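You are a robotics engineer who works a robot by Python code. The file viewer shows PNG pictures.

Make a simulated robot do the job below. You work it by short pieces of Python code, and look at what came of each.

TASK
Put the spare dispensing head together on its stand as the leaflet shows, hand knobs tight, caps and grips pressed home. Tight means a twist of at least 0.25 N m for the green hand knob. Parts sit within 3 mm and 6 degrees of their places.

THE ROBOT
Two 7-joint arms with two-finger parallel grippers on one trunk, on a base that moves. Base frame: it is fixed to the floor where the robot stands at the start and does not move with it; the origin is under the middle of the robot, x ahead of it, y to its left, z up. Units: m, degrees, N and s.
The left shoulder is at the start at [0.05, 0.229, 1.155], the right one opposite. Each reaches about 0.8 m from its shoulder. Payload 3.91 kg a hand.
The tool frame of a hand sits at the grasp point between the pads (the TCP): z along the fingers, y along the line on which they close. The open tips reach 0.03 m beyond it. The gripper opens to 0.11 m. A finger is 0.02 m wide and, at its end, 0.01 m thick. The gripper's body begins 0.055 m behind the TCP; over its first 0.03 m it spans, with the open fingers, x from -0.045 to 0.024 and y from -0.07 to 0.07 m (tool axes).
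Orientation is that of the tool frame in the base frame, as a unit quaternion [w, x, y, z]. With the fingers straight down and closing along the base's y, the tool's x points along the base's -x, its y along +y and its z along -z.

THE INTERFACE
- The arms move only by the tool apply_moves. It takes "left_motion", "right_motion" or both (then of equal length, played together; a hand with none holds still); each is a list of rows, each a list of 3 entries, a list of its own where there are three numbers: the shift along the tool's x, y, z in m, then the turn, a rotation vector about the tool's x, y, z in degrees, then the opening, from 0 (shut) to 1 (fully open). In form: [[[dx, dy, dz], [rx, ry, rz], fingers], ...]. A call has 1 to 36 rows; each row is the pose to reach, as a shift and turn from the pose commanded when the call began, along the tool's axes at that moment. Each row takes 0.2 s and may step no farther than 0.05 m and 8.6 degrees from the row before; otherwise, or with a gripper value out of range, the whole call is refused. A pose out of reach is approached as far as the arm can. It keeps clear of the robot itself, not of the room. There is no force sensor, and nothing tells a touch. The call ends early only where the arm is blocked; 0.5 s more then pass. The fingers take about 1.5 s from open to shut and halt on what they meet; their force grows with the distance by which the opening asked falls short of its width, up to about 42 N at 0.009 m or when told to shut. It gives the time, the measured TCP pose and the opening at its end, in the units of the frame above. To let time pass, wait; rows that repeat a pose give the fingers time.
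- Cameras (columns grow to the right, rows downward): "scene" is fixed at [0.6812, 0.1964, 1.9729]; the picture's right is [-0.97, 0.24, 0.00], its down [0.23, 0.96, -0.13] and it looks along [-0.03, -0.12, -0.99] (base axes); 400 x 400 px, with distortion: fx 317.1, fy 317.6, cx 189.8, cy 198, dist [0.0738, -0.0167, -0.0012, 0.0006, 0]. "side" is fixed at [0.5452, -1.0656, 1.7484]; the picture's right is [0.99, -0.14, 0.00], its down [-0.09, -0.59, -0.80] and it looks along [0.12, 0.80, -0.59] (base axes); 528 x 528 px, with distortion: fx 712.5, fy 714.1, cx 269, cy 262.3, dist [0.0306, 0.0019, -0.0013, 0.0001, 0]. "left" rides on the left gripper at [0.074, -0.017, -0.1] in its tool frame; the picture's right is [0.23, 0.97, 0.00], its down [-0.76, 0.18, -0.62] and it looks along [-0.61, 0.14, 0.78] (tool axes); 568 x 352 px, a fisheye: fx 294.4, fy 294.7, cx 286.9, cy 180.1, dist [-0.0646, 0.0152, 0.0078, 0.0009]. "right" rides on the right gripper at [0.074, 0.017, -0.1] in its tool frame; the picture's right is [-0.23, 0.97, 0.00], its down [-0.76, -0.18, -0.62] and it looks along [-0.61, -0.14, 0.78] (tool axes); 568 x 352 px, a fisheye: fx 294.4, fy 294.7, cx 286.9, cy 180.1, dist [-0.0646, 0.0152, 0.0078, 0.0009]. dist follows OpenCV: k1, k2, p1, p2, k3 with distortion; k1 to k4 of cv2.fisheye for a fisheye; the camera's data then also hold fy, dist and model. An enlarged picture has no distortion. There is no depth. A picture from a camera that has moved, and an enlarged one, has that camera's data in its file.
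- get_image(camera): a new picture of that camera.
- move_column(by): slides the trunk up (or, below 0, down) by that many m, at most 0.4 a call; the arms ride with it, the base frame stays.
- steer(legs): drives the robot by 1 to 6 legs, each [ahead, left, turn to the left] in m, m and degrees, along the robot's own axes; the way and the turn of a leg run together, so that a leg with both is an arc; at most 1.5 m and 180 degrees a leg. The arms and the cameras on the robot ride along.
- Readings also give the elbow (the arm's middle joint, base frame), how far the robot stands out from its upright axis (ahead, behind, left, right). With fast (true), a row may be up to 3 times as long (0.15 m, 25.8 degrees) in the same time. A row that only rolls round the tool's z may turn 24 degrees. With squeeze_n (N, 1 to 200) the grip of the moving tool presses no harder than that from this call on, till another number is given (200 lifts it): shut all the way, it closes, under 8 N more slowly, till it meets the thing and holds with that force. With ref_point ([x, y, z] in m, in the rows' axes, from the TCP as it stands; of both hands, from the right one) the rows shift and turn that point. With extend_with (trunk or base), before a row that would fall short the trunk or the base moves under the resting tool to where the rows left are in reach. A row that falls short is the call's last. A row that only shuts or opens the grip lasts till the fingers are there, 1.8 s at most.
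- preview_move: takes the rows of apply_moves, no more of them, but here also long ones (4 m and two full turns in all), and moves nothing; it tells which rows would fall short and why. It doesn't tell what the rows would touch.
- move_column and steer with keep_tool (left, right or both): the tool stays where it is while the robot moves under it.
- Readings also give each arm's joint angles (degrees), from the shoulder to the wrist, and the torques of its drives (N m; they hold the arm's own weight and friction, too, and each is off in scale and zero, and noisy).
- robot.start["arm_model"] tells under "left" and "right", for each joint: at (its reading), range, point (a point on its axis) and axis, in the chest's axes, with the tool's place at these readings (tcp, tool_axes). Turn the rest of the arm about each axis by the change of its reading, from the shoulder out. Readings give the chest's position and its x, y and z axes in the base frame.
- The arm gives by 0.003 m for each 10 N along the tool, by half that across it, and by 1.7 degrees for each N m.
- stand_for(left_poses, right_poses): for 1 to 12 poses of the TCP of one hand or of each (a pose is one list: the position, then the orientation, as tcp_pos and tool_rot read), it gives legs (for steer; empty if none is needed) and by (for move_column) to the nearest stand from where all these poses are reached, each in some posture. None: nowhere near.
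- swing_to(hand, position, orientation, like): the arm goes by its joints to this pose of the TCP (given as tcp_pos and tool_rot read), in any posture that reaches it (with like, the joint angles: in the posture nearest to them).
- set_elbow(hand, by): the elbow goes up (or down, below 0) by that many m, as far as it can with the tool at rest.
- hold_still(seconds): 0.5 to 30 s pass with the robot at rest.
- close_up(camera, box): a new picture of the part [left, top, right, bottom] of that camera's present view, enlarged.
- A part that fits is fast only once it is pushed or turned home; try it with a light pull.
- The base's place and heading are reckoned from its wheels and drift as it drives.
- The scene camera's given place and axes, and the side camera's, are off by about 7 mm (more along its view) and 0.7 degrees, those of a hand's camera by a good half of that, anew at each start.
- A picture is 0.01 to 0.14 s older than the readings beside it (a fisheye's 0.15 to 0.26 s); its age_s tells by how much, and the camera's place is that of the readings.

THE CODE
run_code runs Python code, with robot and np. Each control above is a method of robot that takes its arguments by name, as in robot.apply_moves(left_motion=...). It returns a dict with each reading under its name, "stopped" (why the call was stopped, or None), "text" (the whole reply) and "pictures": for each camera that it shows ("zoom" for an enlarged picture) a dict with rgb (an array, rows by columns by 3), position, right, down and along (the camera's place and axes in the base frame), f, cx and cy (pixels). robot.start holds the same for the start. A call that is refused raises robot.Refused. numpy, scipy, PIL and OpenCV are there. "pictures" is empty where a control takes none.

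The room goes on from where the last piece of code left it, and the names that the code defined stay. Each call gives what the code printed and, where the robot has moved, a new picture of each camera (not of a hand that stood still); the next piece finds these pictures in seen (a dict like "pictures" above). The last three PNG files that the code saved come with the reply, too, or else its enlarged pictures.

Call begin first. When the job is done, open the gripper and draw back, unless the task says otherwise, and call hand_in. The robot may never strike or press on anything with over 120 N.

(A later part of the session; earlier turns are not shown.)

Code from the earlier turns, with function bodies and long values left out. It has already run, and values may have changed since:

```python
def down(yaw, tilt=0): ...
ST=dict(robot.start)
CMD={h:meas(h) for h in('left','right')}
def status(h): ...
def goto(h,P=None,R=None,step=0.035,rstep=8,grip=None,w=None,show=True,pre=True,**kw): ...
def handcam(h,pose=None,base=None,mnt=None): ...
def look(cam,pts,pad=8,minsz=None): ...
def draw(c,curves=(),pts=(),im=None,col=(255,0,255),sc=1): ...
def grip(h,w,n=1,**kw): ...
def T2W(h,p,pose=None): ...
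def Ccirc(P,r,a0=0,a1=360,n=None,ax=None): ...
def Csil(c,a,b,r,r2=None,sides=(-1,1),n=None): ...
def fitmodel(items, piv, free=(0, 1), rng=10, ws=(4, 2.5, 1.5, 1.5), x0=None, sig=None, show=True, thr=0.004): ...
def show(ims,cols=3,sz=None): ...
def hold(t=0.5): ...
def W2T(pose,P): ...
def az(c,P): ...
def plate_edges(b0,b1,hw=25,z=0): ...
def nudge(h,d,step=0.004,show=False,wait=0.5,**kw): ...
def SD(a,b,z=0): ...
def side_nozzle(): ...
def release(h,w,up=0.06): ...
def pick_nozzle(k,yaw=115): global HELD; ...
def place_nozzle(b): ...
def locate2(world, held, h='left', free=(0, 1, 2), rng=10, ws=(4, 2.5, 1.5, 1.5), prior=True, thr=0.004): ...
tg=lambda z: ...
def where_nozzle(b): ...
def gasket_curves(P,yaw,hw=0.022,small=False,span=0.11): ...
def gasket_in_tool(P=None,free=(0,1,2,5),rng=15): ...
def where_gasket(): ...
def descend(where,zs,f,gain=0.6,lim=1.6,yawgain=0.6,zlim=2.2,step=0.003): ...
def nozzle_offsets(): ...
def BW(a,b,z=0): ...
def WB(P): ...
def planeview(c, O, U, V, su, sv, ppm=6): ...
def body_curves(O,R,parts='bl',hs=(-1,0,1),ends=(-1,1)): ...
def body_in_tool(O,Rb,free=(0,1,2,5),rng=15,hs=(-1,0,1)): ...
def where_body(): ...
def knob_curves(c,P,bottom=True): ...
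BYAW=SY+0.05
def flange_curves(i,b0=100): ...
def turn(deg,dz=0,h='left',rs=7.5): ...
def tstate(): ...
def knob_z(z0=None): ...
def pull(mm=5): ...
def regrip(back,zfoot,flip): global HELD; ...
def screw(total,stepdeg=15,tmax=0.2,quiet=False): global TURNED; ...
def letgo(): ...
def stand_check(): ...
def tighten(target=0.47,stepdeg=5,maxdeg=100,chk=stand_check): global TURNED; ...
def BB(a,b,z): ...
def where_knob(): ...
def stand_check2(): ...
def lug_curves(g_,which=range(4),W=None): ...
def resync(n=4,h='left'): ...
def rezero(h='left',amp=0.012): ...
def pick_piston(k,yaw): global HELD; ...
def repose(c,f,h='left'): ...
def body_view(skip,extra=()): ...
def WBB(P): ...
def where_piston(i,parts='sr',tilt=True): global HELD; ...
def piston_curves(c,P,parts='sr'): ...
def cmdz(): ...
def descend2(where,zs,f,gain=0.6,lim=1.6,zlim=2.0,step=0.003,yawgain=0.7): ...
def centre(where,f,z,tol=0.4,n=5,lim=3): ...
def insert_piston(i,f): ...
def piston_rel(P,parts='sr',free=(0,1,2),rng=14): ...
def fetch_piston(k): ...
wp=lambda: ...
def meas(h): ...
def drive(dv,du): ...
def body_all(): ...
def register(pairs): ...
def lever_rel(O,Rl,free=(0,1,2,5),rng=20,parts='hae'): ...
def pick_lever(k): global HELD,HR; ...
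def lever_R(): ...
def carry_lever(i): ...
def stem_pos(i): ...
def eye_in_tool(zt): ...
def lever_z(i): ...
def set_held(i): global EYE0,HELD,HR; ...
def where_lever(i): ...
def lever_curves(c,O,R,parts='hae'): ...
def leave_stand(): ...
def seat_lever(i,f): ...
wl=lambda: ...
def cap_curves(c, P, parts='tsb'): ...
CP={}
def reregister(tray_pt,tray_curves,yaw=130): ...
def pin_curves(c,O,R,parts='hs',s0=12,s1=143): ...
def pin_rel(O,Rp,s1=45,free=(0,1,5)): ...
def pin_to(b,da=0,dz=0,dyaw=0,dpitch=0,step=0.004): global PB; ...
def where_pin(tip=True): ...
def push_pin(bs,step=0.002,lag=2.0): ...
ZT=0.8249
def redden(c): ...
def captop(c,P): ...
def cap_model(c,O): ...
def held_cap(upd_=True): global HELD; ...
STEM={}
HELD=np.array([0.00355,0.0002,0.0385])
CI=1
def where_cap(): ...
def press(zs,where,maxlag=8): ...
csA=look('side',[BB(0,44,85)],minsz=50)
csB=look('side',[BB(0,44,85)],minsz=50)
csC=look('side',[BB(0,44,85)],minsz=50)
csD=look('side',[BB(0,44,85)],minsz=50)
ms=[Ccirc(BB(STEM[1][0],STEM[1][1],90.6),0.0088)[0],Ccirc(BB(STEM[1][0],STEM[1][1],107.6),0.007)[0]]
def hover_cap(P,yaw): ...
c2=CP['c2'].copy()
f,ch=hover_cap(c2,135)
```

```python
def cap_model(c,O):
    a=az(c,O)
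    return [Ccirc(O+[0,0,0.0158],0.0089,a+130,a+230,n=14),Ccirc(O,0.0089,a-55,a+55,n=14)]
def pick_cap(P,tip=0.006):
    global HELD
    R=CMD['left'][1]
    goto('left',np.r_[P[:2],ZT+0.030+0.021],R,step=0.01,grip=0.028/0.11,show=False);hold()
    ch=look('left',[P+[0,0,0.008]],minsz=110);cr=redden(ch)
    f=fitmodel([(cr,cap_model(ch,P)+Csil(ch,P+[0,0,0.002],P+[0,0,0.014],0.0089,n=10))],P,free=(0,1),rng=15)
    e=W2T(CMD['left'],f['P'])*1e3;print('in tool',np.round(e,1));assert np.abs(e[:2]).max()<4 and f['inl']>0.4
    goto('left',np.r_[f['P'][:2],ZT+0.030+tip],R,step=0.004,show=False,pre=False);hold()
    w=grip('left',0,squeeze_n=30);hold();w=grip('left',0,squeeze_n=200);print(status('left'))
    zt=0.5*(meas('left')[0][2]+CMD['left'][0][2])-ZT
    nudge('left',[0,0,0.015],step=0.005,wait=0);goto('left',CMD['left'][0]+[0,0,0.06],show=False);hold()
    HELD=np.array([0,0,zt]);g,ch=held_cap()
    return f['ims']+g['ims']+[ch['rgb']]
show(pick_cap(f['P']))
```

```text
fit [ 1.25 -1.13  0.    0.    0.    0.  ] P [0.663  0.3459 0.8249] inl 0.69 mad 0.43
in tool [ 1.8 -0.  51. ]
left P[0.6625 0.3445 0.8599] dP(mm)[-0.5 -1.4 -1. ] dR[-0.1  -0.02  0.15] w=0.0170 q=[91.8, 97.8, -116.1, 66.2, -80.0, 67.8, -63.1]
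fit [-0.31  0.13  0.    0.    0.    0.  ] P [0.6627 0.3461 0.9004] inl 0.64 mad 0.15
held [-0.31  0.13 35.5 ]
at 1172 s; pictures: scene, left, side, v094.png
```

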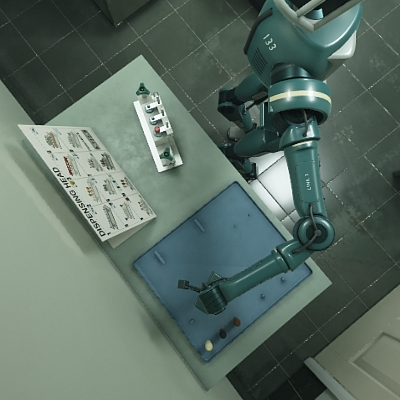

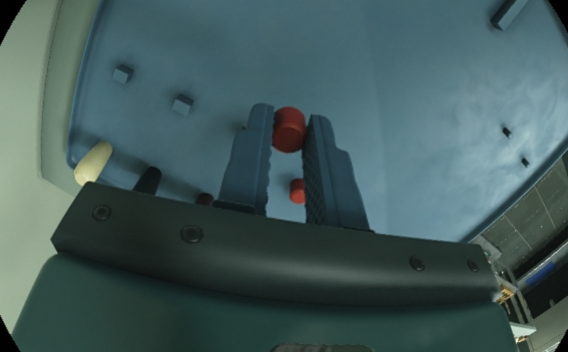

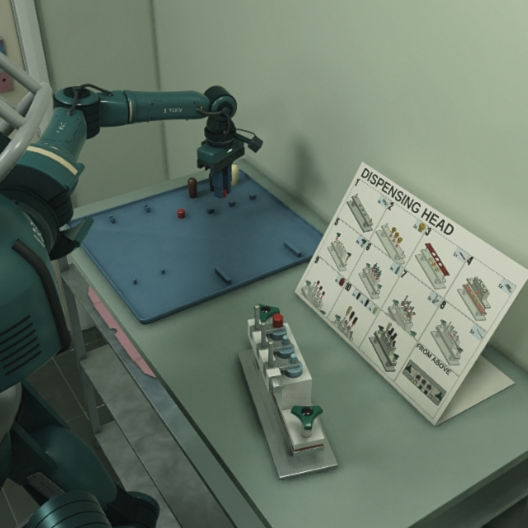

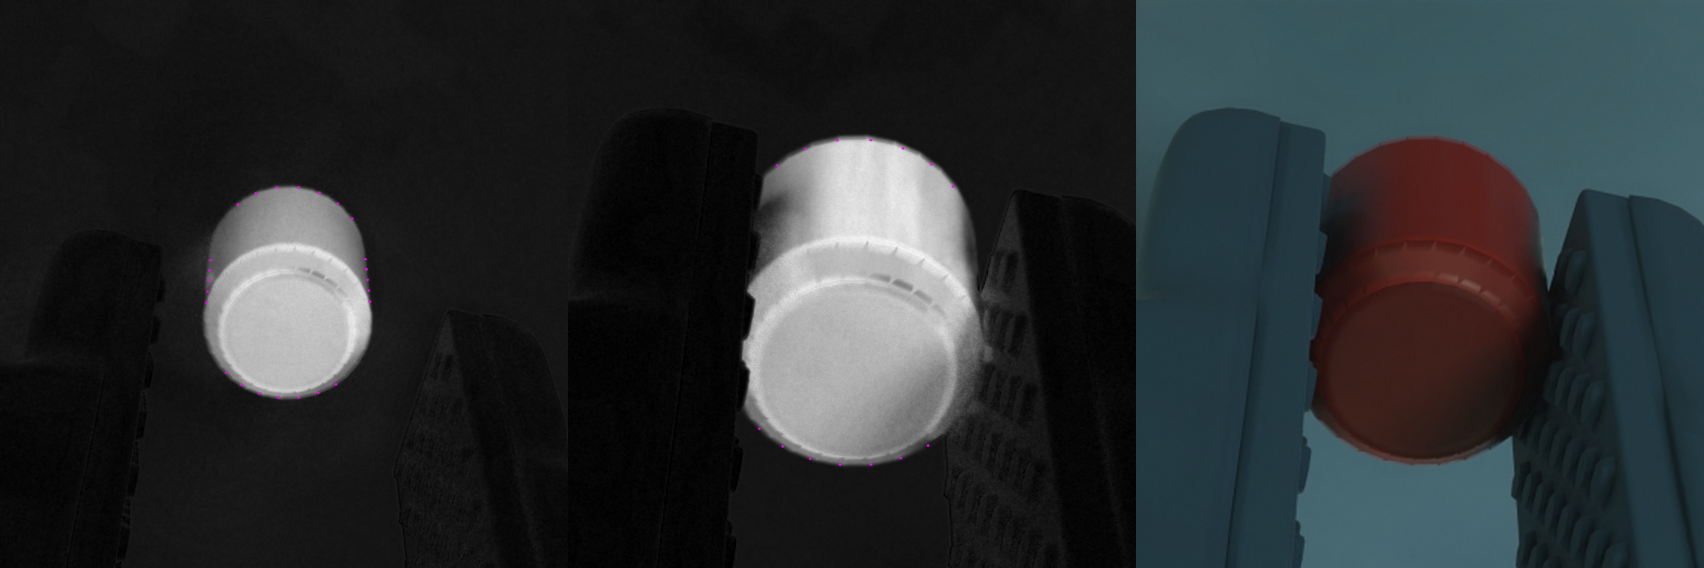

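```python
def cap_to(i):
    global CI
    CI=i;R=down(BYAW+180)
    goto('left',[0.64,0.22,1.04],down(140),show=False);goto('left',[0.66,-0.03,1.10],down(170),show=False)
    goto('left',BB(0,44*i,175)-R@HELD,R,show=False);goto('left',BB(0,44*i,150)-R@HELD,R,step=0.01,show=False);hold(1);resync(3)
    f=where_cap()
    S=BB(0,44*i,102.6);ch=handcam('left',f['pose'],look('left',[S],minsz=60));a=az(ch,S)
    cu=[Ccirc(S,0.003,n=30),Ccirc(S-[0,0,0.0015],0.0045,a+100,a+260)]+Csil(ch,S-[0,0,0.011],S-[0,0,0.003],0.0045,n=12)
    g=fitmodel([(ch,cu)],S,free=(0,1),rng=8,show=False,thr=0.002);print('stem',np.round(WBB(g['P']),2),'was',np.round(STEM[i],2),g['inl'])
    if np.abs(WBB(g['P'])-STEM[i]).max()<1: STEM[i]=0.5*(STEM[i]+WBB(g['P']))
    f,ok=descend2(where_cap,[125,112,106],f,lim=4,zlim=3,step=0.006)
    f,ok=centre(where_cap,f,106);print(ok)
    O=T2W('left',HELD,f['pose']);cs=look('side',[O],minsz=50)
    show(g['ims']+f['ims']+[draw(cs,[Ccirc(O,0.0088)[0],Ccirc(BB(*STEM[CI]),0.0032)[0]])]);return f
f=cap_to(0)
```

```text
resync [-0.2  0.5  1.3] [ 0.   -0.11  0.26]
e [ -0.55   1.36 151.16] inl [0.89] cmdz 151.3 readz 151.1 tq [13.52, -0.1, 5.4, -0.54, -0.09, 0.0, 0.03]
stem [ -0.25  -0.47 102.6 ] was [ -0.14  -0.65 102.6 ] 0.95
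e [ -0.45  -0.08 124.59] inl [0.86] cmdz 125.0 readz 125.0 tq [13.28, -0.27, 5.62, -0.3, -0.08, -0.02, 0.04]
e [  0.39   0.58 111.16] inl [0.85] cmdz 112.0 readz 111.1 tq [13.34, -0.1, 5.56, -0.22, -0.09, -0.06, 0.03]
e [ -0.09  -0.56 105.7 ] inl [0.85] cmdz 106.0 readz 105.9 tq [13.66, -0.05, 5.74, -0.04, -0.12, -0.05, 0.02]
e [  0.25   0.39 105.8 ] inl [0.82] cmdz 106.0 readz 105.6 tq [13.1, -0.09, 5.56, -0.15, -0.11, -0.01, 0.04]
True
at 1187 s; pictures: scene, left, side, v095.png
```

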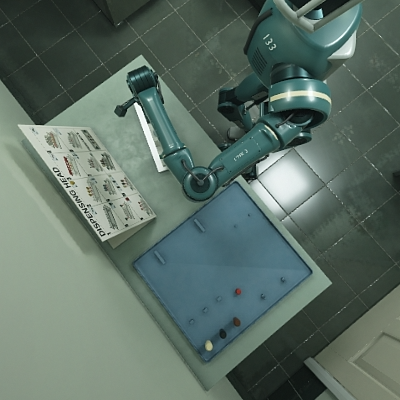

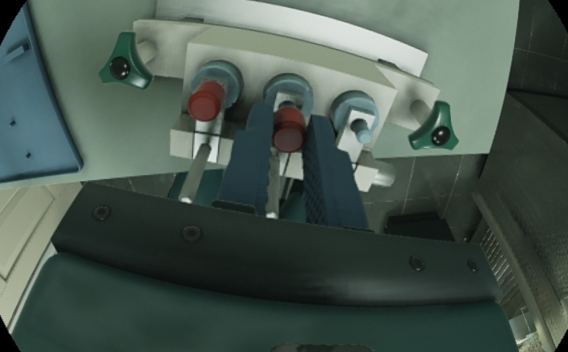

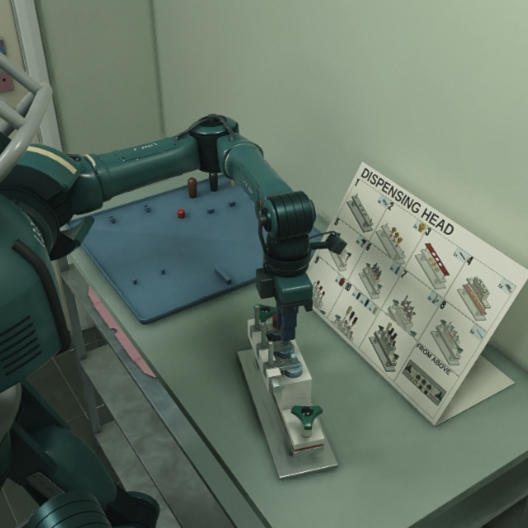

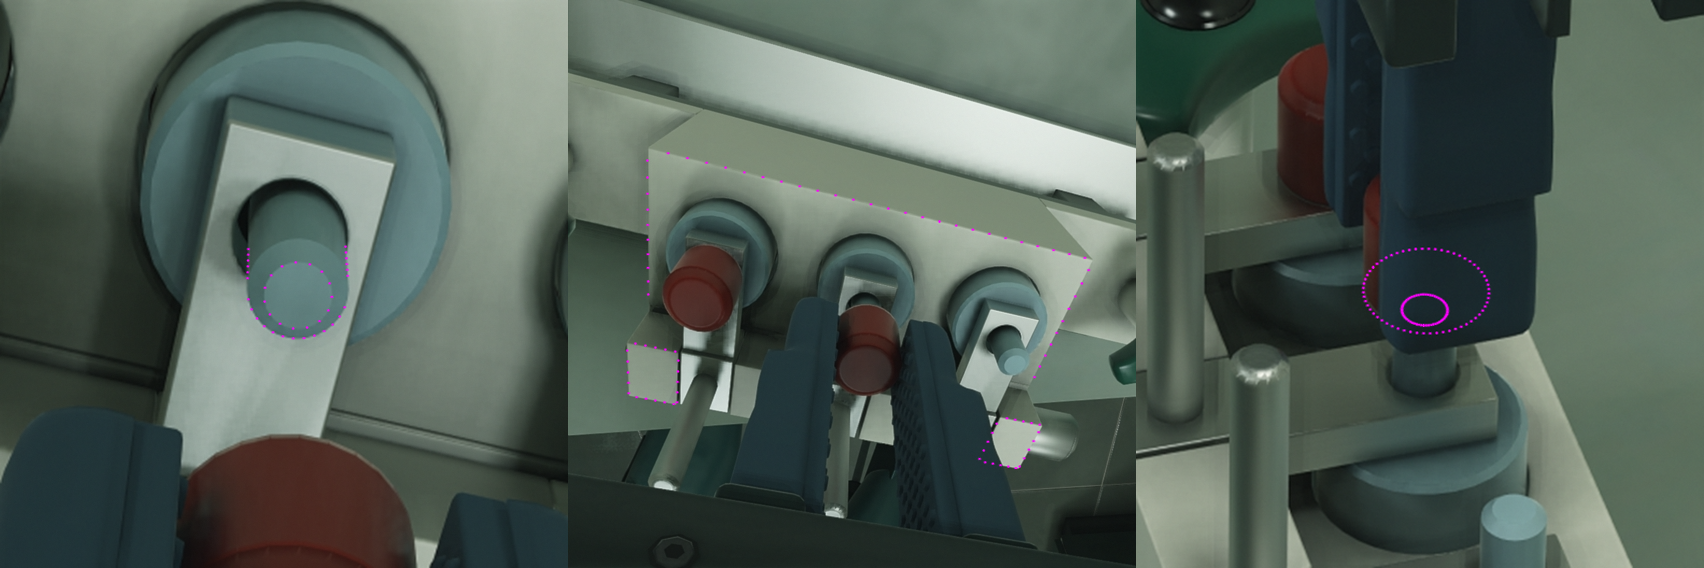

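```python
def seat_cap(f):
    f,ok=descend2(where_cap,[103,101,98,95,92.5],f,gain=0.4,lim=1.8,zlim=2.2,step=0.002)
    if not ok: return f,False
    f,o=press([90,87,84,81,79],where_cap,maxlag=13)
    nudge('left',[0,0,(90.5-cmdz())*1e-3],step=0.003);f=where_cap()
    csA=look('side',[BB(0,44*CI,85)],minsz=50)
    f,o=press([93,95],where_cap)
    csB=look('side',[BB(0,44*CI,85)],minsz=50);g,ch=held_cap(False)
    show([csA['rgb'],csB['rgb'],ch['rgb']]);return f,True
f,ok=seat_cap(f)
```

```text
e [  0.26   0.29 102.83] inl [0.84] cmdz 103.0 readz 103.9 tq [13.43, 0.14, 5.45, -0.15, -0.1, -0.02, 0.04]
e [ -0.61   0.72 100.9 ] inl [0.86] cmdz 101.0 readz 99.7 tq [12.79, 0.3, 5.64, -0.39, -0.09, 0.01, 0.03]
e [-0.87 -0.22 97.38] inl [0.84] cmdz 98.0 readz 98.1 tq [13.32, 0.14, 5.86, -0.23, -0.08, -0.05, 0.04]
e [ 0.12  0.6  94.19] inl [0.82] cmdz 95.0 readz 94.2 tq [13.6, 0.17, 5.68, 0.06, -0.06, -0.03, 0.04]
e [ 0.06  0.56 92.54] inl [0.82] cmdz 92.5 readz 92.6 tq [13.79, -0.22, 5.59, 0.09, -0.11, -0.04, -0.03]
e [-0.03  0.23 90.19] inl [0.85] cmdz 90.0 readz 90.7 tq [12.3, 0.1, 4.93, -0.04, -0.23, -0.14, 0.03]
e [-0.26  0.1  90.11] inl [0.84] cmdz 87.0 readz 90.6 tq [10.07, 0.04, 3.56, 0.14, -0.08, -0.33, 0.02]
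e [-0.1  -0.24 89.99] inl [0.82] cmdz 84.0 readz 90.6 tq [7.97, -0.22, 1.73, 0.07, -0.14, -0.43, 0.01]
e [-0.13 -0.62 89.81] inl [0.74] cmdz 81.0 readz 90.2 tq [5.39, -0.32, -0.11, 0.33, 0.02, -0.51, 0.01]
e [ 0.38 -0.68 89.1 ] inl [0.72] cmdz 79.0 readz 90.0 tq [4.68, -0.88, -0.51, 0.02, -0.13, -0.72, 0.02]
e [-0.22 -0.43 89.4 ] inl [0.84] cmdz 90.5 readz 90.2 tq [13.62, -0.62, 5.71, 0.55, 0.27, -0.31, 0.06]
e [-0.18  0.47 92.02] inl [0.81] cmdz 93.0 readz 92.1 tq [14.99, 0.07, 6.56, -0.1, -0.09, -0.01, 0.0]
e [ 0.11  0.35 94.24] inl [0.82] cmdz 95.0 readz 93.4 tq [12.94, 0.07, 5.5, -0.11, -0.12, -0.04, 0.04]
fit [-0.25 -0.08  0.    0.    0.    0.  ] P [ 0.7076 -0.2307  0.9728] inl 0.68 mad 0.20
held [-0.57  0.18 35.5 ]
at 1207 s; pictures: scene, left, side, v096.png
```

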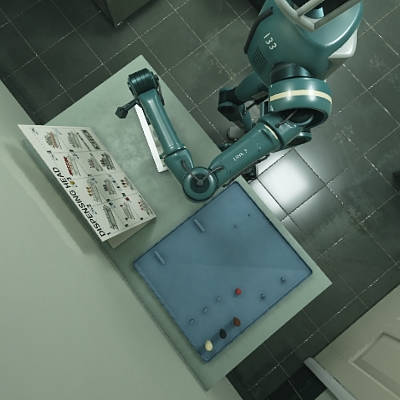

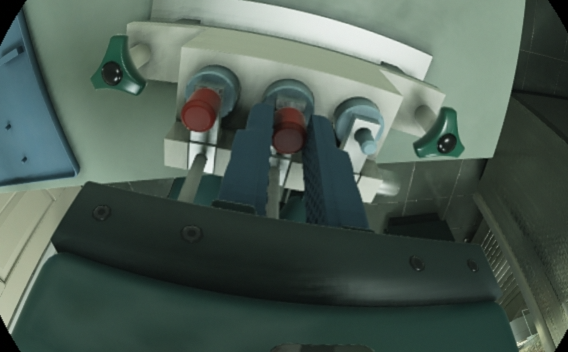

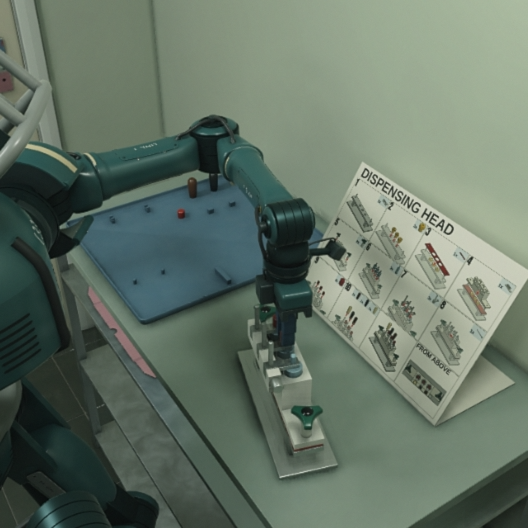

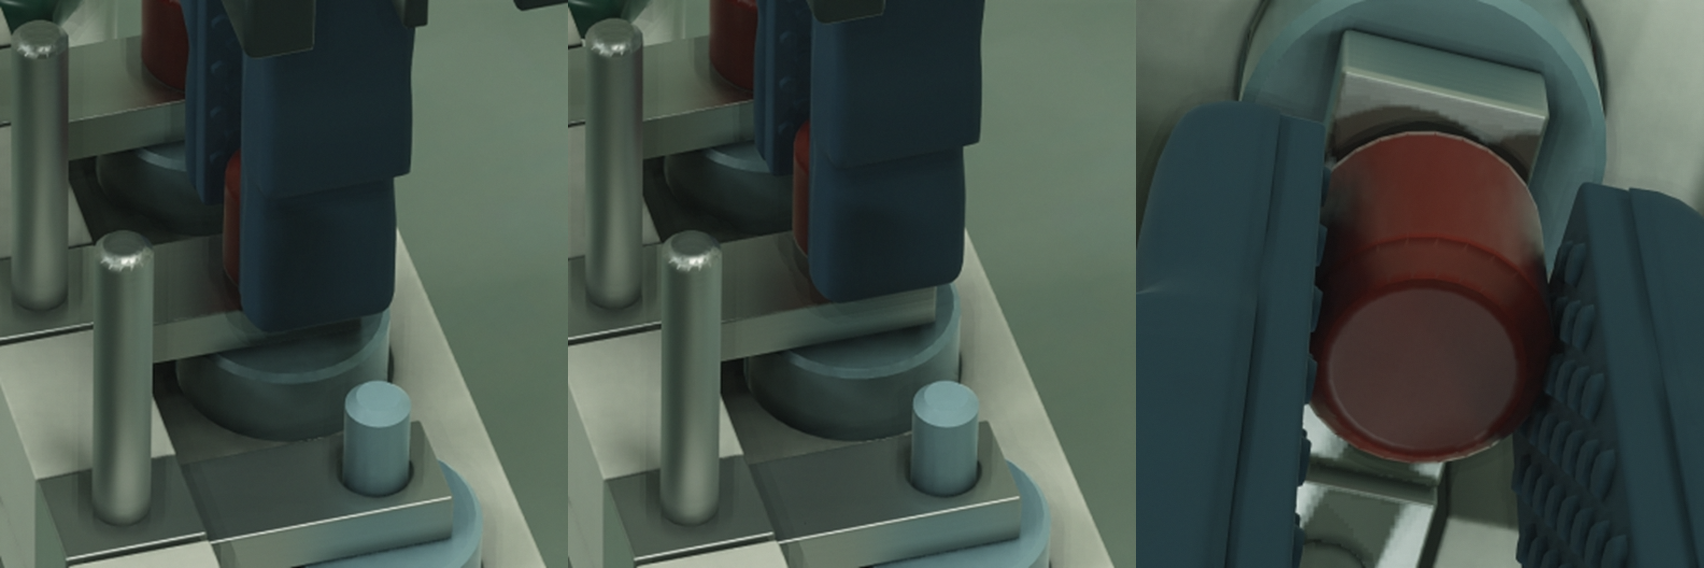

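```python
f=where_cap()
f,ok=descend2(where_cap,[92],f,gain=0.4,lim=1.8,zlim=2.2,step=0.002)
f,o=press([89,86,83,80],where_cap,maxlag=13)
g_,ch=held_cap(False)
nudge('left',[0,0,(89.3-cmdz())*1e-3],step=0.003);f=where_cap()
sv=lambda:look('side',[BB(-10,44*CI,88)],minsz=56)
L=[sv()]
for z in [90.7,92]:
    f,o=press([z],where_cap);L.append(sv())
show([c['rgb'] for c in L])
```

```text
e [ 0.12  0.36 94.25] inl [0.82] cmdz 95.0 readz 93.4 tq [12.94, 0.07, 5.5, -0.11, -0.12, -0.04, 0.04]
e [-0.51  0.22 91.05] inl [0.82] cmdz 92.0 readz 91.0 tq [13.44, 0.32, 5.54, 0.13, -0.09, -0.02, 0.02]
e [-0.56 -0.2  88.88] inl [0.82] cmdz 89.0 readz 88.3 tq [13.2, 0.02, 5.48, 0.16, -0.07, -0.02, 0.02]
e [-0.61  0.07 88.89] inl [0.75] cmdz 86.0 readz 88.4 tq [10.03, -0.02, 2.88, 0.4, 0.03, -0.04, 0.03]
e [-0.18 -0.17 88.89] inl [0.74] cmdz 83.0 readz 88.4 tq [7.58, 0.36, 1.32, 0.06, -0.24, -0.24, 0.0]
e [-0.14 -0.77 88.86] inl [0.81] cmdz 80.0 readz 88.3 tq [6.3, -0.53, 0.72, 0.3, -0.11, -0.54, 0.02]
fit [-0.29 -0.11  0.    0.    0.    0.  ] P [ 0.7075 -0.2309  0.9578] inl 0.68 mad 0.26
held [-0.61  0.2  35.5 ]
e [ 0.02 -0.67 89.36] inl [0.86] cmdz 89.3 readz 88.8 tq [12.14, -0.74, 5.27, 0.31, 0.07, -0.59, -0.01]
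e [-0.01 -0.64 89.49] inl [0.84] cmdz 90.7 readz 88.9 tq [13.07, -0.32, 5.72, 0.21, -0.09, -0.12, 0.02]
e [-0.72 -0.16 90.9 ] inl [0.85] cmdz 92.0 readz 90.0 tq [13.95, -0.14, 6.03, 0.14, -0.03, -0.1, 0.01]
at 1220 s; pictures: scene, left, side, v097.png
```

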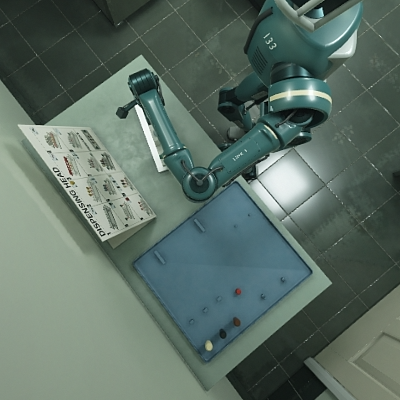

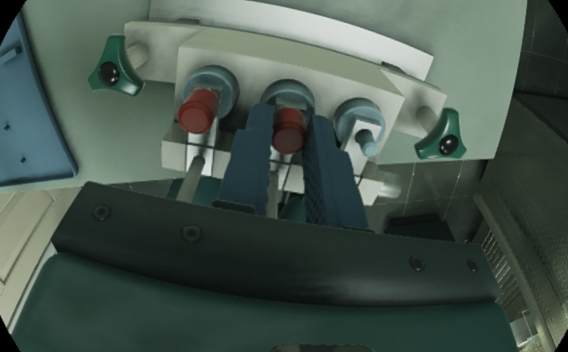

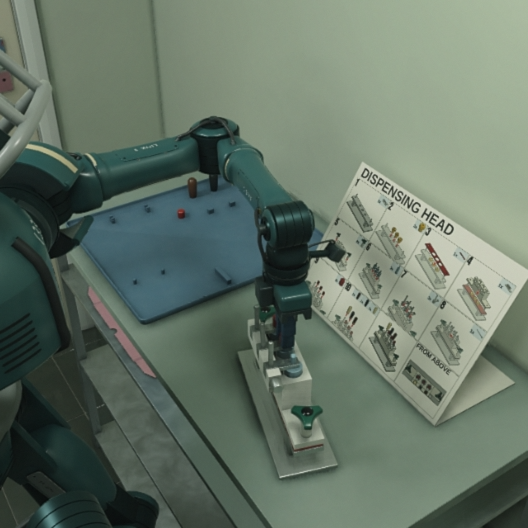

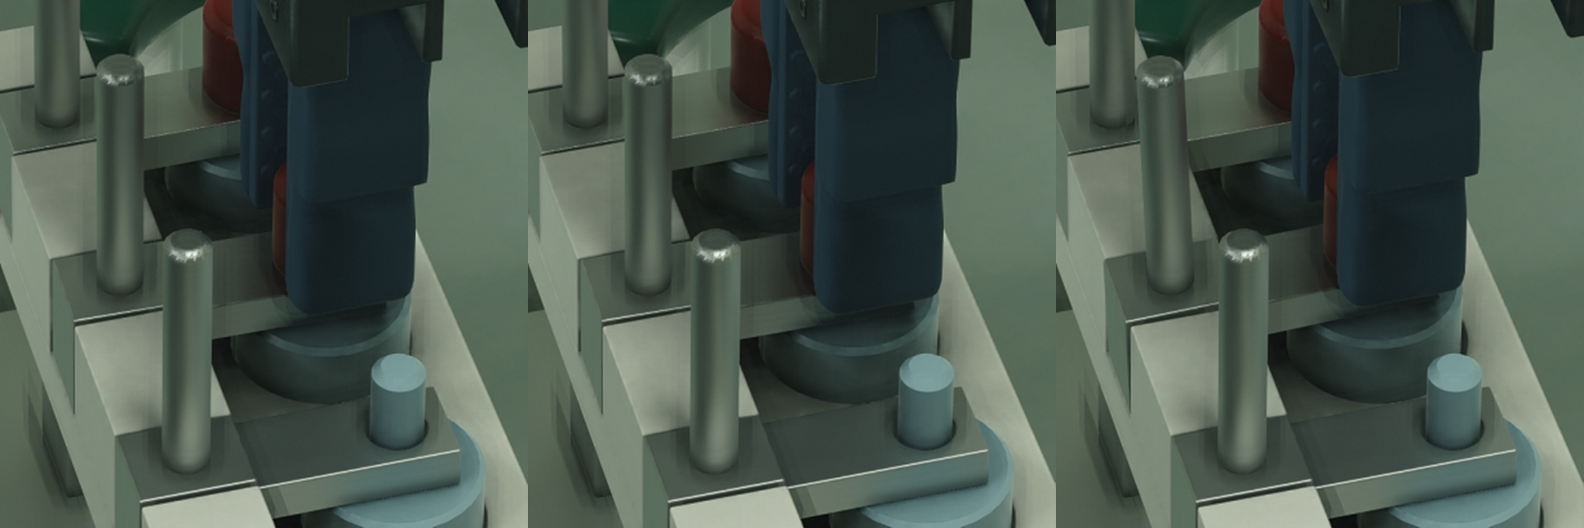

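```python
f,o=press([88,83,88.8],where_cap,maxlag=13)
release('left',0.030,up=0.07)
def cap_heights(ids):
    fb=body_view(CI);ims=[]
    for i in ids:
        O=BB(0,44*i,90.6);cs=look('side',[O+[0,0,0.008]],minsz=36);ch=handcam('left',fb['pose'],look('left',[O+[0,0,0.008]],minsz=60))
        its=[]
        for c in(cs,ch):
            its.append((redden(c),cap_model(c,O)+Csil(c,O+[0,0,0.002],O+[0,0,0.014],0.0089,n=10)))
        g=fitmodel(its,O,free=(0,1,2),rng=10,show=False);print('cap',i,np.round(WBB(g['P']),2),round(g['inl'],2))
        ims+=[draw(c,[g['T'](np.vstack([k[0] for k in cu]))]) for c,(_,cu) in zip((cs,ch),its)]
    return ims
show(cap_heights([1,0]),cols=2)
```

```text
e [ 0.28 -0.4  89.38] inl [0.82] cmdz 88.0 readz 90.4 tq [11.75, -0.05, 4.41, 0.02, -0.18, -0.06, 0.03]
e [ 0.14 -0.69 89.24] inl [0.85] cmdz 83.0 readz 90.4 tq [7.84, -0.4, 1.87, -0.05, -0.18, -0.58, 0.01]
e [ 0.25 -0.56 89.35] inl [0.85] cmdz 88.8 readz 90.4 tq [11.72, 0.29, 4.69, -0.09, -0.13, -0.2, 0.07]
cap 1 [ 0.37 44.62 90.85] 0.41
cap 0 [ 0.48 -0.45 90.9 ] 0.55
at 1230 s; pictures: scene, left, side, v098.png
```

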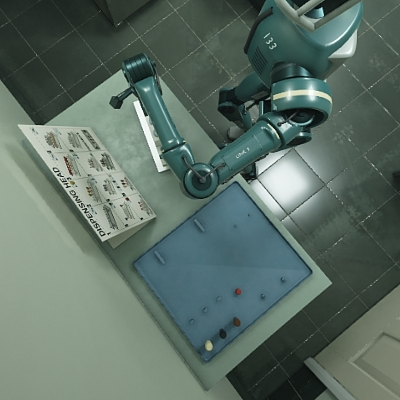

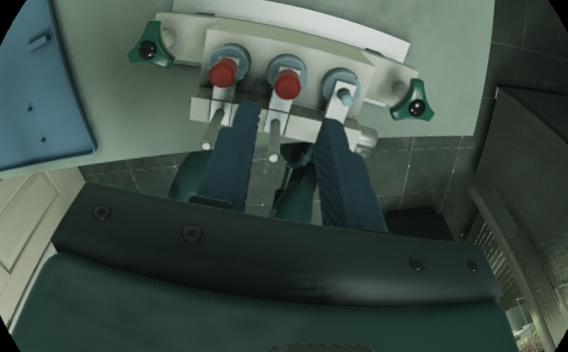

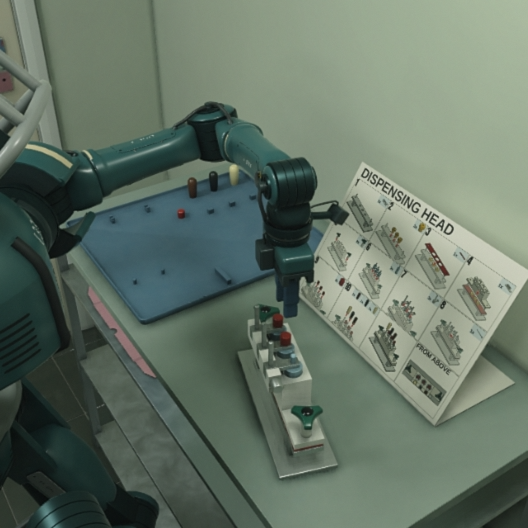

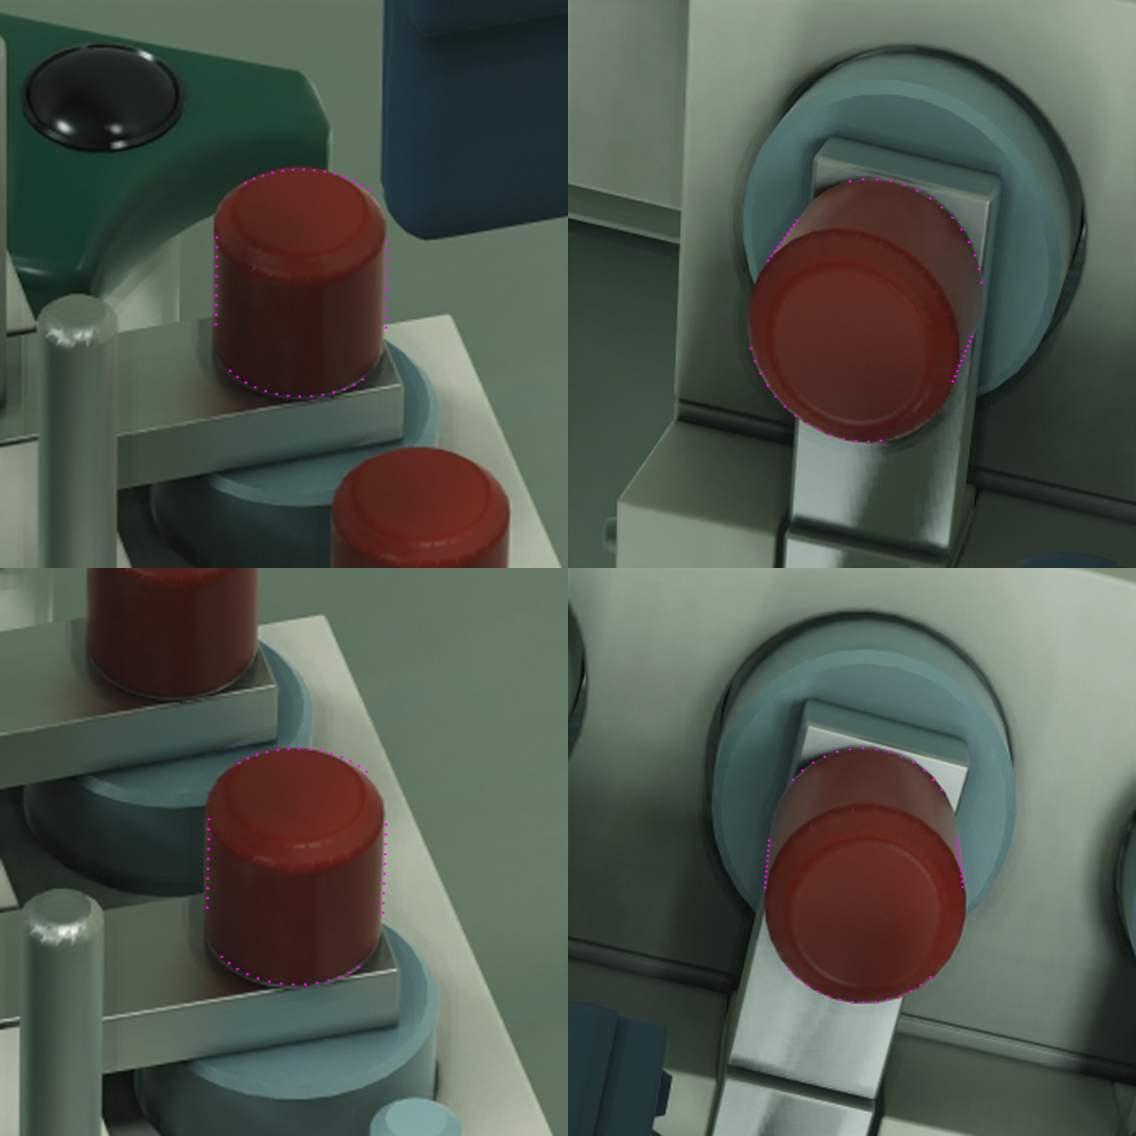

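```python
goto('left',BB(0,0,205),show=False)
leave_stand()
c3=CP['c3'].copy()
f,ch=hover_cap(c3,150)
show(f['ims']+[ch['rgb']])
```

```text
resync [ 1.6  2.8 -0.2] [-0.04 -0.13 -0.34]
fit [0.36 0.59 0.   0.   0.   0.  ] P [0.5637 0.3949 0.8249] inl 0.83 mad 0.26
in tool [-0.1  2.5 69.9] left P[0.5639 0.3981 0.895 ] dP(mm)[-1.   1.1  0.2] dR[0.01 0.02 0.25] w=0.0320 q=[97.7, 114.9, -109.1, 71.5, -89.2, 77.4, -57.7]
at 1240 s; pictures: scene, left, side, v099.png
```

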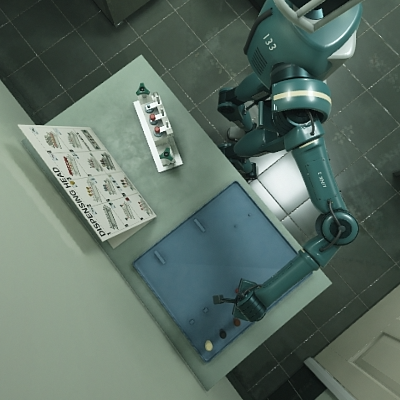

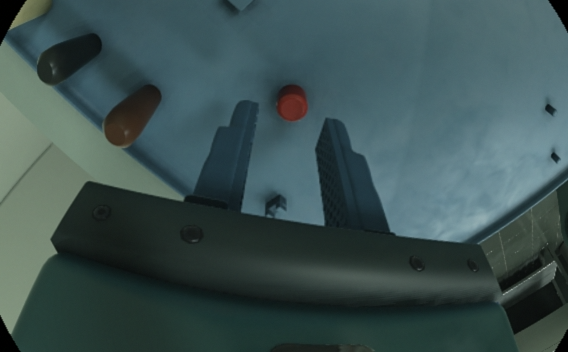

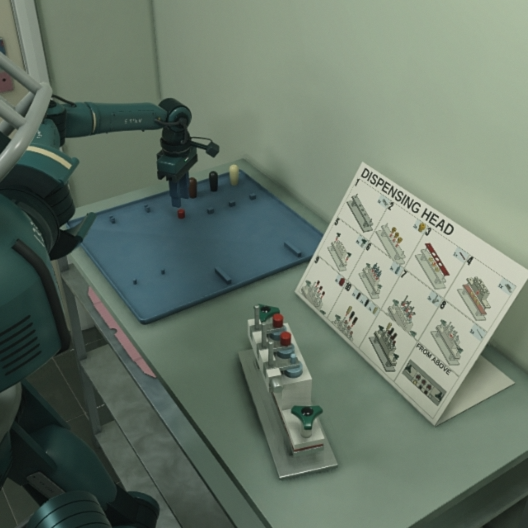

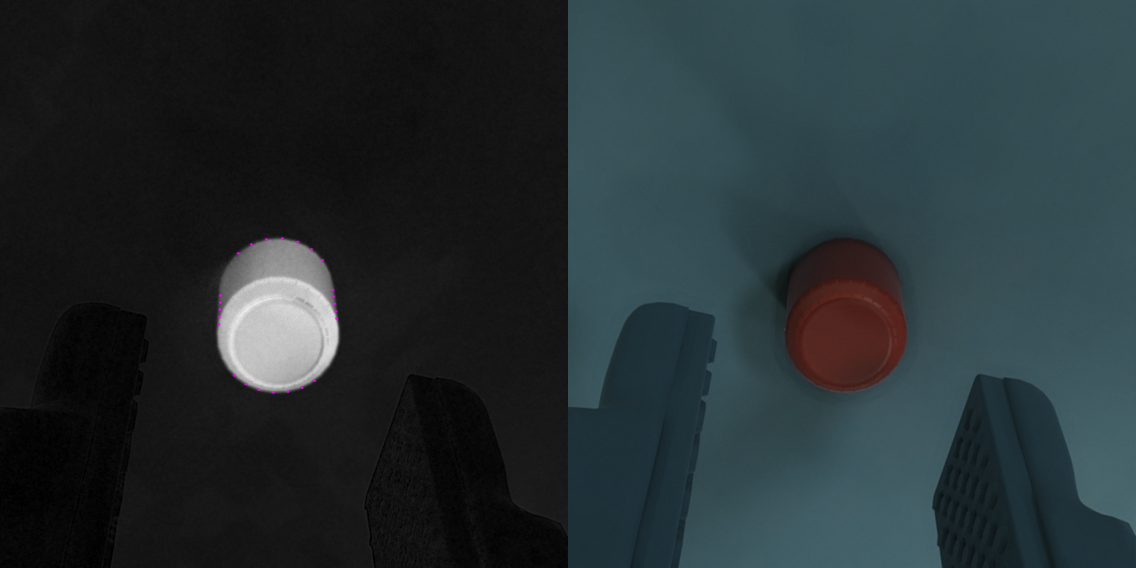

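```python
ims=pick_cap(f['P']);show(ims)
assert 0.0155<ST['left_gripper_width']<0.018 and np.abs(HELD[:2]).max()<0.003
f=cap_to(-1)
```

```text
fit [-1.71  2.13  0.    0.    0.    0.  ] P [0.562  0.397  0.8249] inl 0.52 mad 0.18
in tool [-2.7 -1.  51. ]
left P[0.5619 0.3961 0.8594] dP(mm)[-0.  -0.9 -1.5] dR[0.01 0.02 0.25] w=0.0171 q=[98.6, 113.7, -116.9, 69.8, -86.5, 70.9, -58.4]
fit [1.02 0.13 0.   0.   0.   0.  ] P [0.5631 0.3971 0.9007] inl 0.21 mad 0.34
held [ 0.82 -0.63 35.25]
resync [ 0.4 -2.4 -2.5] [0.08 0.08 0.11]
e [  0.73  -1.39 148.96] inl [0.84] cmdz 147.5 readz 148.2 tq [14.18, 0.08, 5.5, -0.37, -0.09, -0.05, 0.01]
stem [ -0.41 -44.18 102.6 ] was [ -0.32 -44.75 102.6 ] 0.925
e [ -0.18  -0.46 126.11] inl [0.79] cmdz 125.0 readz 125.7 tq [14.48, 0.04, 5.58, -0.37, -0.08, 0.01, 0.01]
e [  0.86  -0.55 112.43] inl [0.79] cmdz 112.0 readz 112.5 tq [14.34, 0.31, 5.77, -0.16, -0.06, 0.01, 0.02]
e [ -0.08  -0.03 106.56] inl [0.66] cmdz 106.0 readz 105.8 tq [14.36, 0.4, 5.73, -0.03, -0.08, -0.02, 0.01]
True
at 1262 s; pictures: scene, left, side, v100.png, v101.png
```

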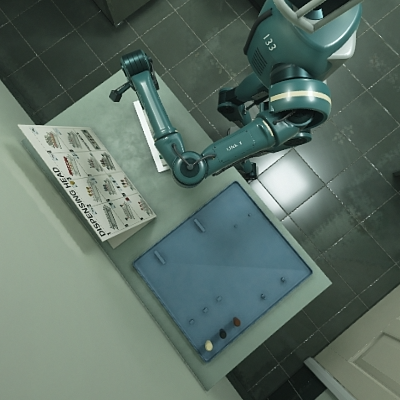

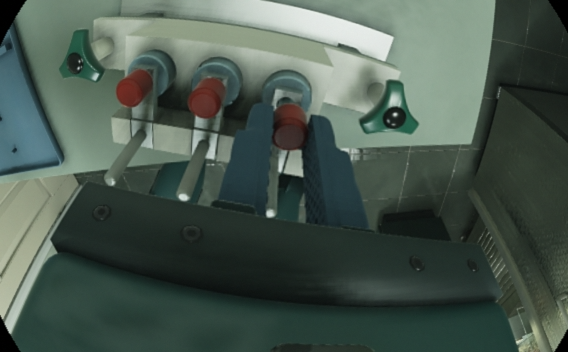

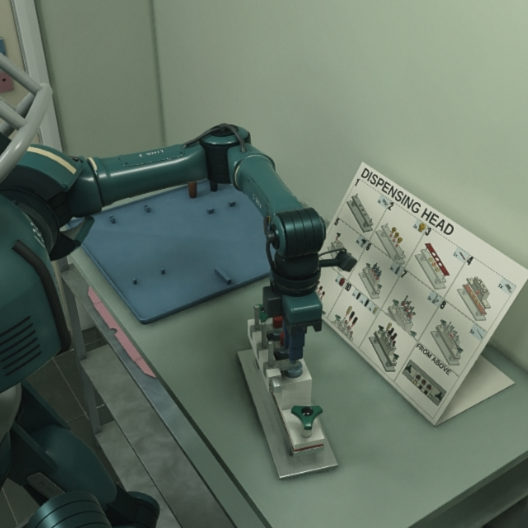

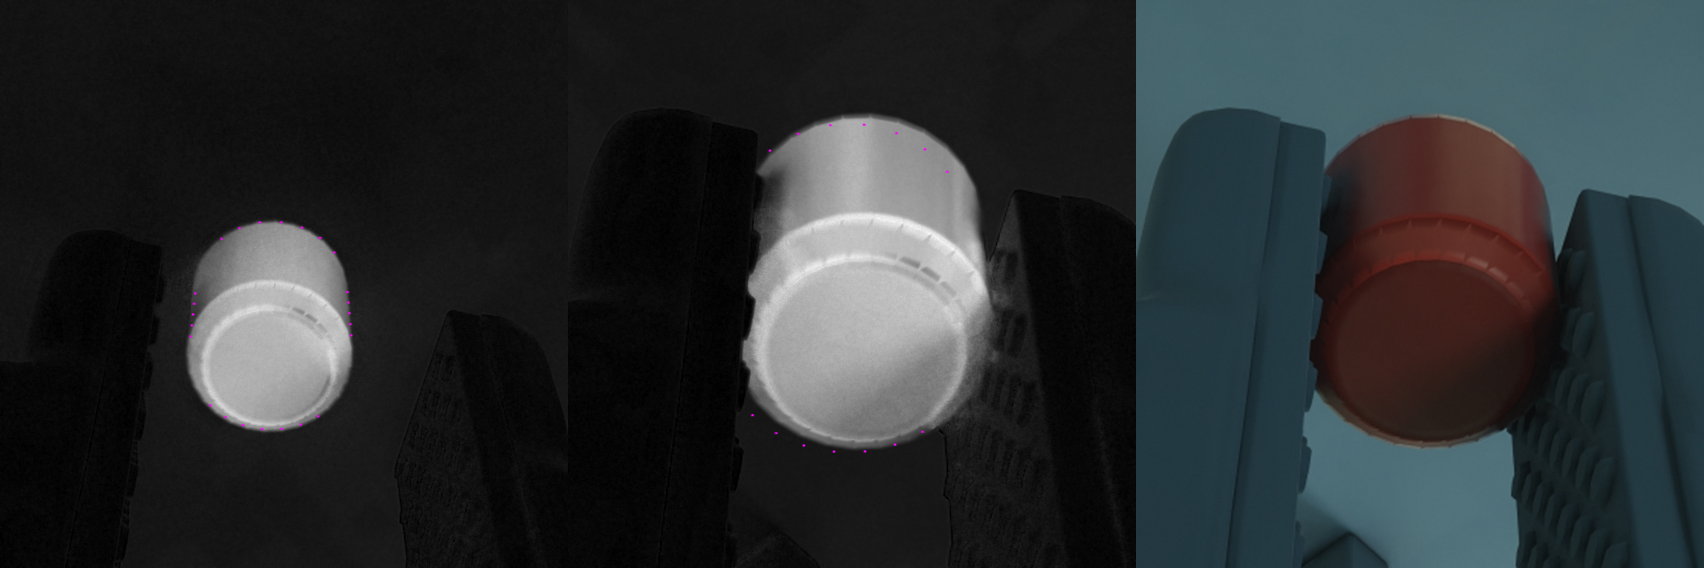

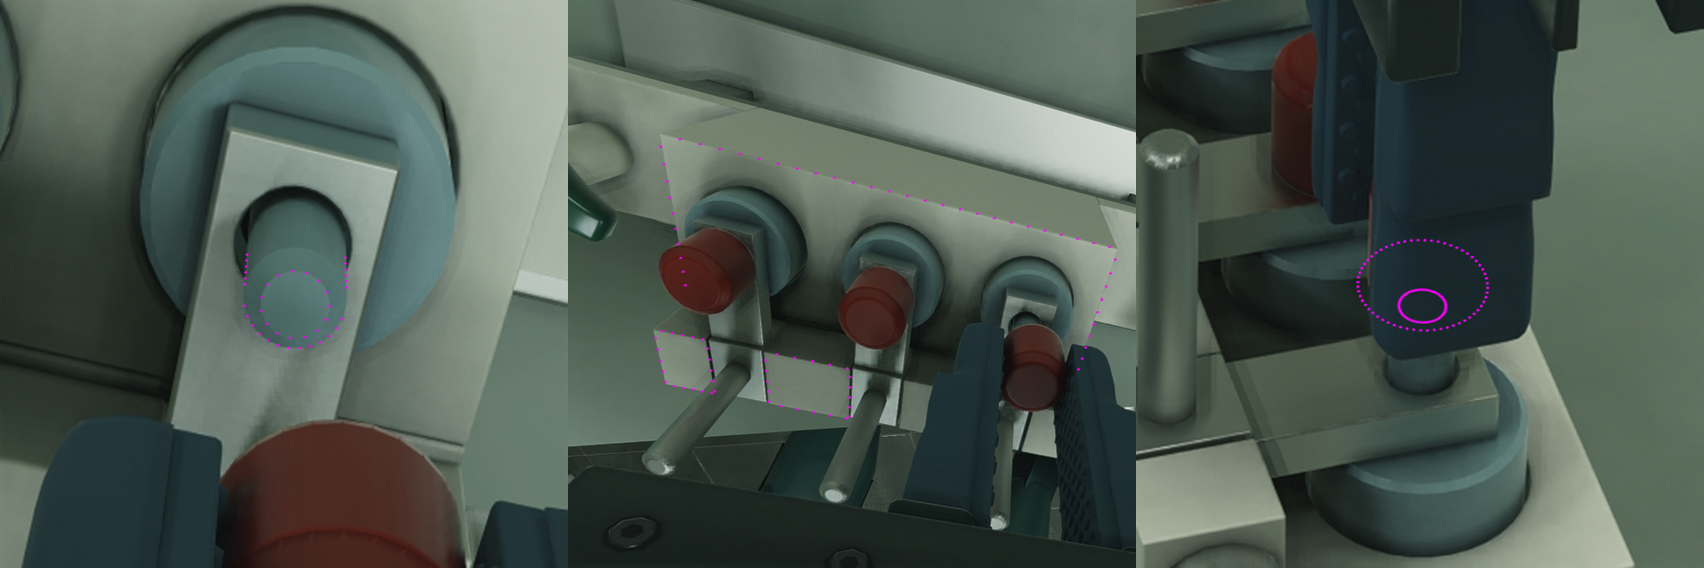

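```python
HELD=np.array([0.0013,0.0001,0.03525]);g_,ch=held_cap();g_,ch=held_cap()
f=where_cap();f,ok=centre(where_cap,f,106);print(ok)
O=T2W('left',HELD,f['pose']);cs=look('side',[O],minsz=36)
ms=[Ccirc(O,0.0089)[0],Ccirc(O+[0,0,0.015],0.0089)[0],Ccirc(BB(*STEM[CI])-[0,0,0.01],0.0045)[0]]
show(g_['ims']+[draw(cs,ms),cs['rgb']])
```

```text
fit [ 0.29 -0.    0.    0.    0.    0.  ] P [ 0.7122 -0.2752  0.9838] inl 0.64 mad 0.30
held [ 1.59  0.14 35.25]
fit [-0.01 -0.01  0.    0.    0.    0.  ] P [ 0.7122 -0.2752  0.9838] inl 0.68 mad 0.46
held [ 1.58  0.14 35.25]
e [  0.69  -1.02 106.68] inl [0.74] cmdz 106.0 readz 105.8 tq [14.36, 0.4, 5.73, -0.03, -0.08, -0.02, 0.01]
e [  0.38  -0.09 107.32] inl [0.77] cmdz 106.0 readz 108.7 tq [13.84, -0.15, 5.7, 0.03, -0.13, 0.0, 0.02]
e [  0.32  -0.18 107.32] inl [0.76] cmdz 106.0 readz 108.7 tq [14.14, 0.23, 5.47, -0.01, -0.12, -0.03, 0.04]
e [  0.34  -0.16 107.32] inl [0.76] cmdz 106.0 readz 108.7 tq [13.88, 0.41, 5.56, -0.11, -0.14, -0.03, 0.05]
e [  0.38  -0.16 107.34] inl [0.74] cmdz 106.0 readz 108.7 tq [14.3, 0.08, 5.43, -0.28, -0.1, -0.02, 0.04]
e [ -0.28   0.03 107.67] inl [0.76] cmdz 106.0 readz 107.1 tq [13.92, -0.37, 5.54, -0.2, -0.09, -0.01, 0.04]
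True
at 1267 s; pictures: scene, side, v102.png
```

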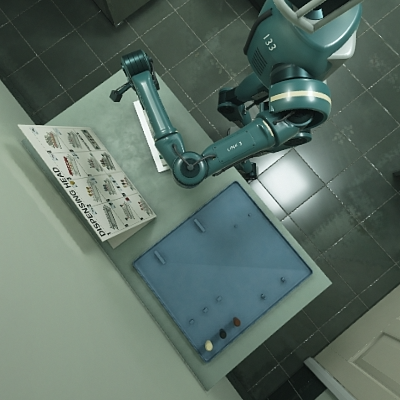

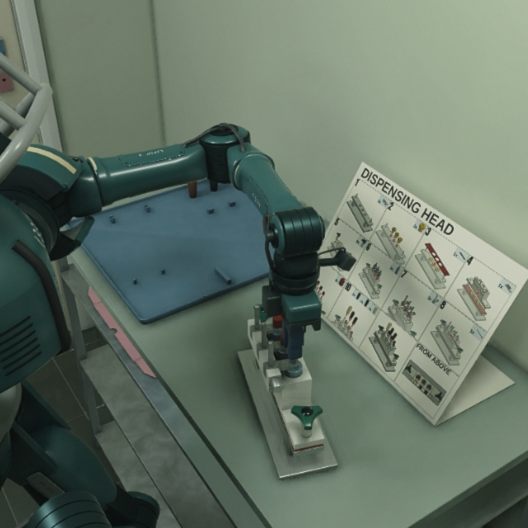

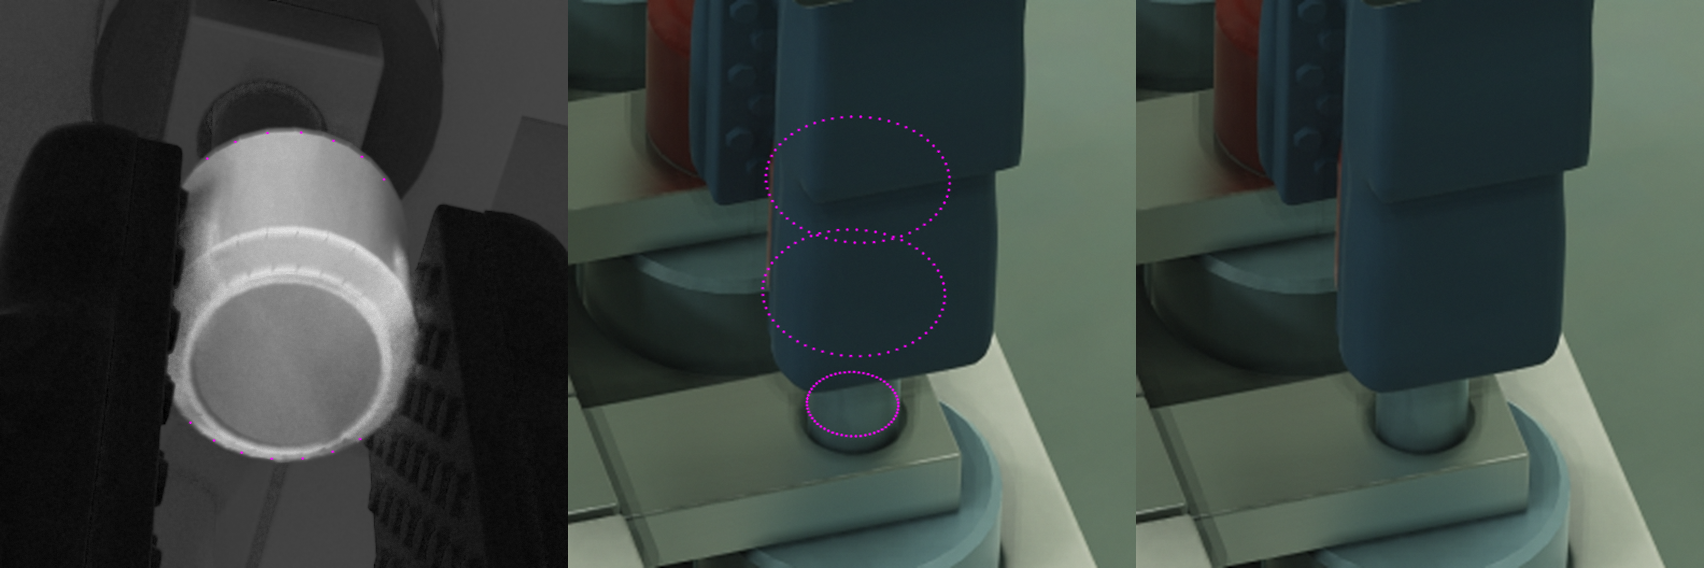

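```python
def lift_test(where,z0,sv,need=1.2,maxup=4.5):
    L=[sv()];z=cmdz()
    while z<z0+maxup:
        z+=0.8;f,o=press([z],where)
        if f['e'][2]-z0>need: break
    L.append(sv());return L,f
f,ok=descend2(where_cap,[103,101,98,95,92.5],f,gain=0.4,lim=1.8,zlim=2.8,step=0.002)
if ok:
    f,o=press([90,87,84,81,79.5],where_cap,maxlag=13)
    nudge('left',[0,0,(f['e'][2]-0.5-cmdz())*1e-3],step=0.003);f=where_cap();z0=f['e'][2]
    L,f=lift_test(where_cap,z0,lambda:look('side',[BB(-10,44*CI,95)],minsz=62))
    show([c['rgb'] for c in L])
```

```text
e [  0.6   -0.47 104.71] inl [0.77] cmdz 103.0 readz 105.1 tq [14.25, 0.02, 5.48, -0.07, -0.09, -0.04, 0.04]
e [ -0.12   0.34 103.23] inl [0.78] cmdz 101.0 readz 102.9 tq [14.36, 0.3, 5.8, -0.01, -0.09, -0.04, 0.0]
e [ -0.03   0.37 100.21] inl [0.78] cmdz 98.0 readz 100.4 tq [14.12, 0.36, 5.61, -0.01, -0.1, -0.02, 0.0]
e [ 0.18  0.31 97.02] inl [0.76] cmdz 95.0 readz 97.9 tq [14.24, -0.03, 5.77, -0.13, -0.09, -0.03, 0.04]
e [-0.2  -0.44 93.95] inl [0.74] cmdz 92.5 readz 94.8 tq [14.02, -0.33, 5.54, 0.02, -0.1, -0.01, 0.03]
e [-0.27 -0.51 90.82] inl [0.73] cmdz 90.0 readz 91.0 tq [14.25, 0.11, 5.69, -0.2, -0.08, -0.03, 0.0]
e [-0.01  0.31 88.41] inl [0.75] cmdz 87.0 readz 88.4 tq [13.25, -0.11, 5.09, 0.07, -0.04, 0.0, 0.06]
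e [-0.18 -0.2  88.89] inl [0.72] cmdz 84.0 readz 89.0 tq [11.32, 0.02, 4.0, 0.43, -0.07, -0.29, 0.02]
e [-0.17 -0.34 88.85] inl [0.72] cmdz 81.0 readz 89.0 tq [9.29, -0.34, 2.35, -0.05, -0.11, -0.36, 0.04]
e [-0.29 -0.43 88.82] inl [0.75] cmdz 79.5 readz 88.9 tq [7.66, -0.72, 1.09, 0.29, -0.08, -0.44, 0.04]
e [-0.51  0.04 89.46] inl [0.71] cmdz 88.3 readz 89.3 tq [14.42, 0.48, 6.14, 0.18, -0.05, -0.03, 0.01]
e [-0.49  0.04 90.5 ] inl [0.74] cmdz 89.1 readz 90.7 tq [14.78, 0.23, 6.0, 0.02, -0.17, -0.03, 0.03]
e [-0.29  0.04 90.72] inl [0.72] cmdz 89.9 readz 90.9 tq [15.22, 0.31, 6.17, -0.05, -0.03, -0.02, 0.01]
at 1285 s; pictures: scene, left, side, v103.png
```

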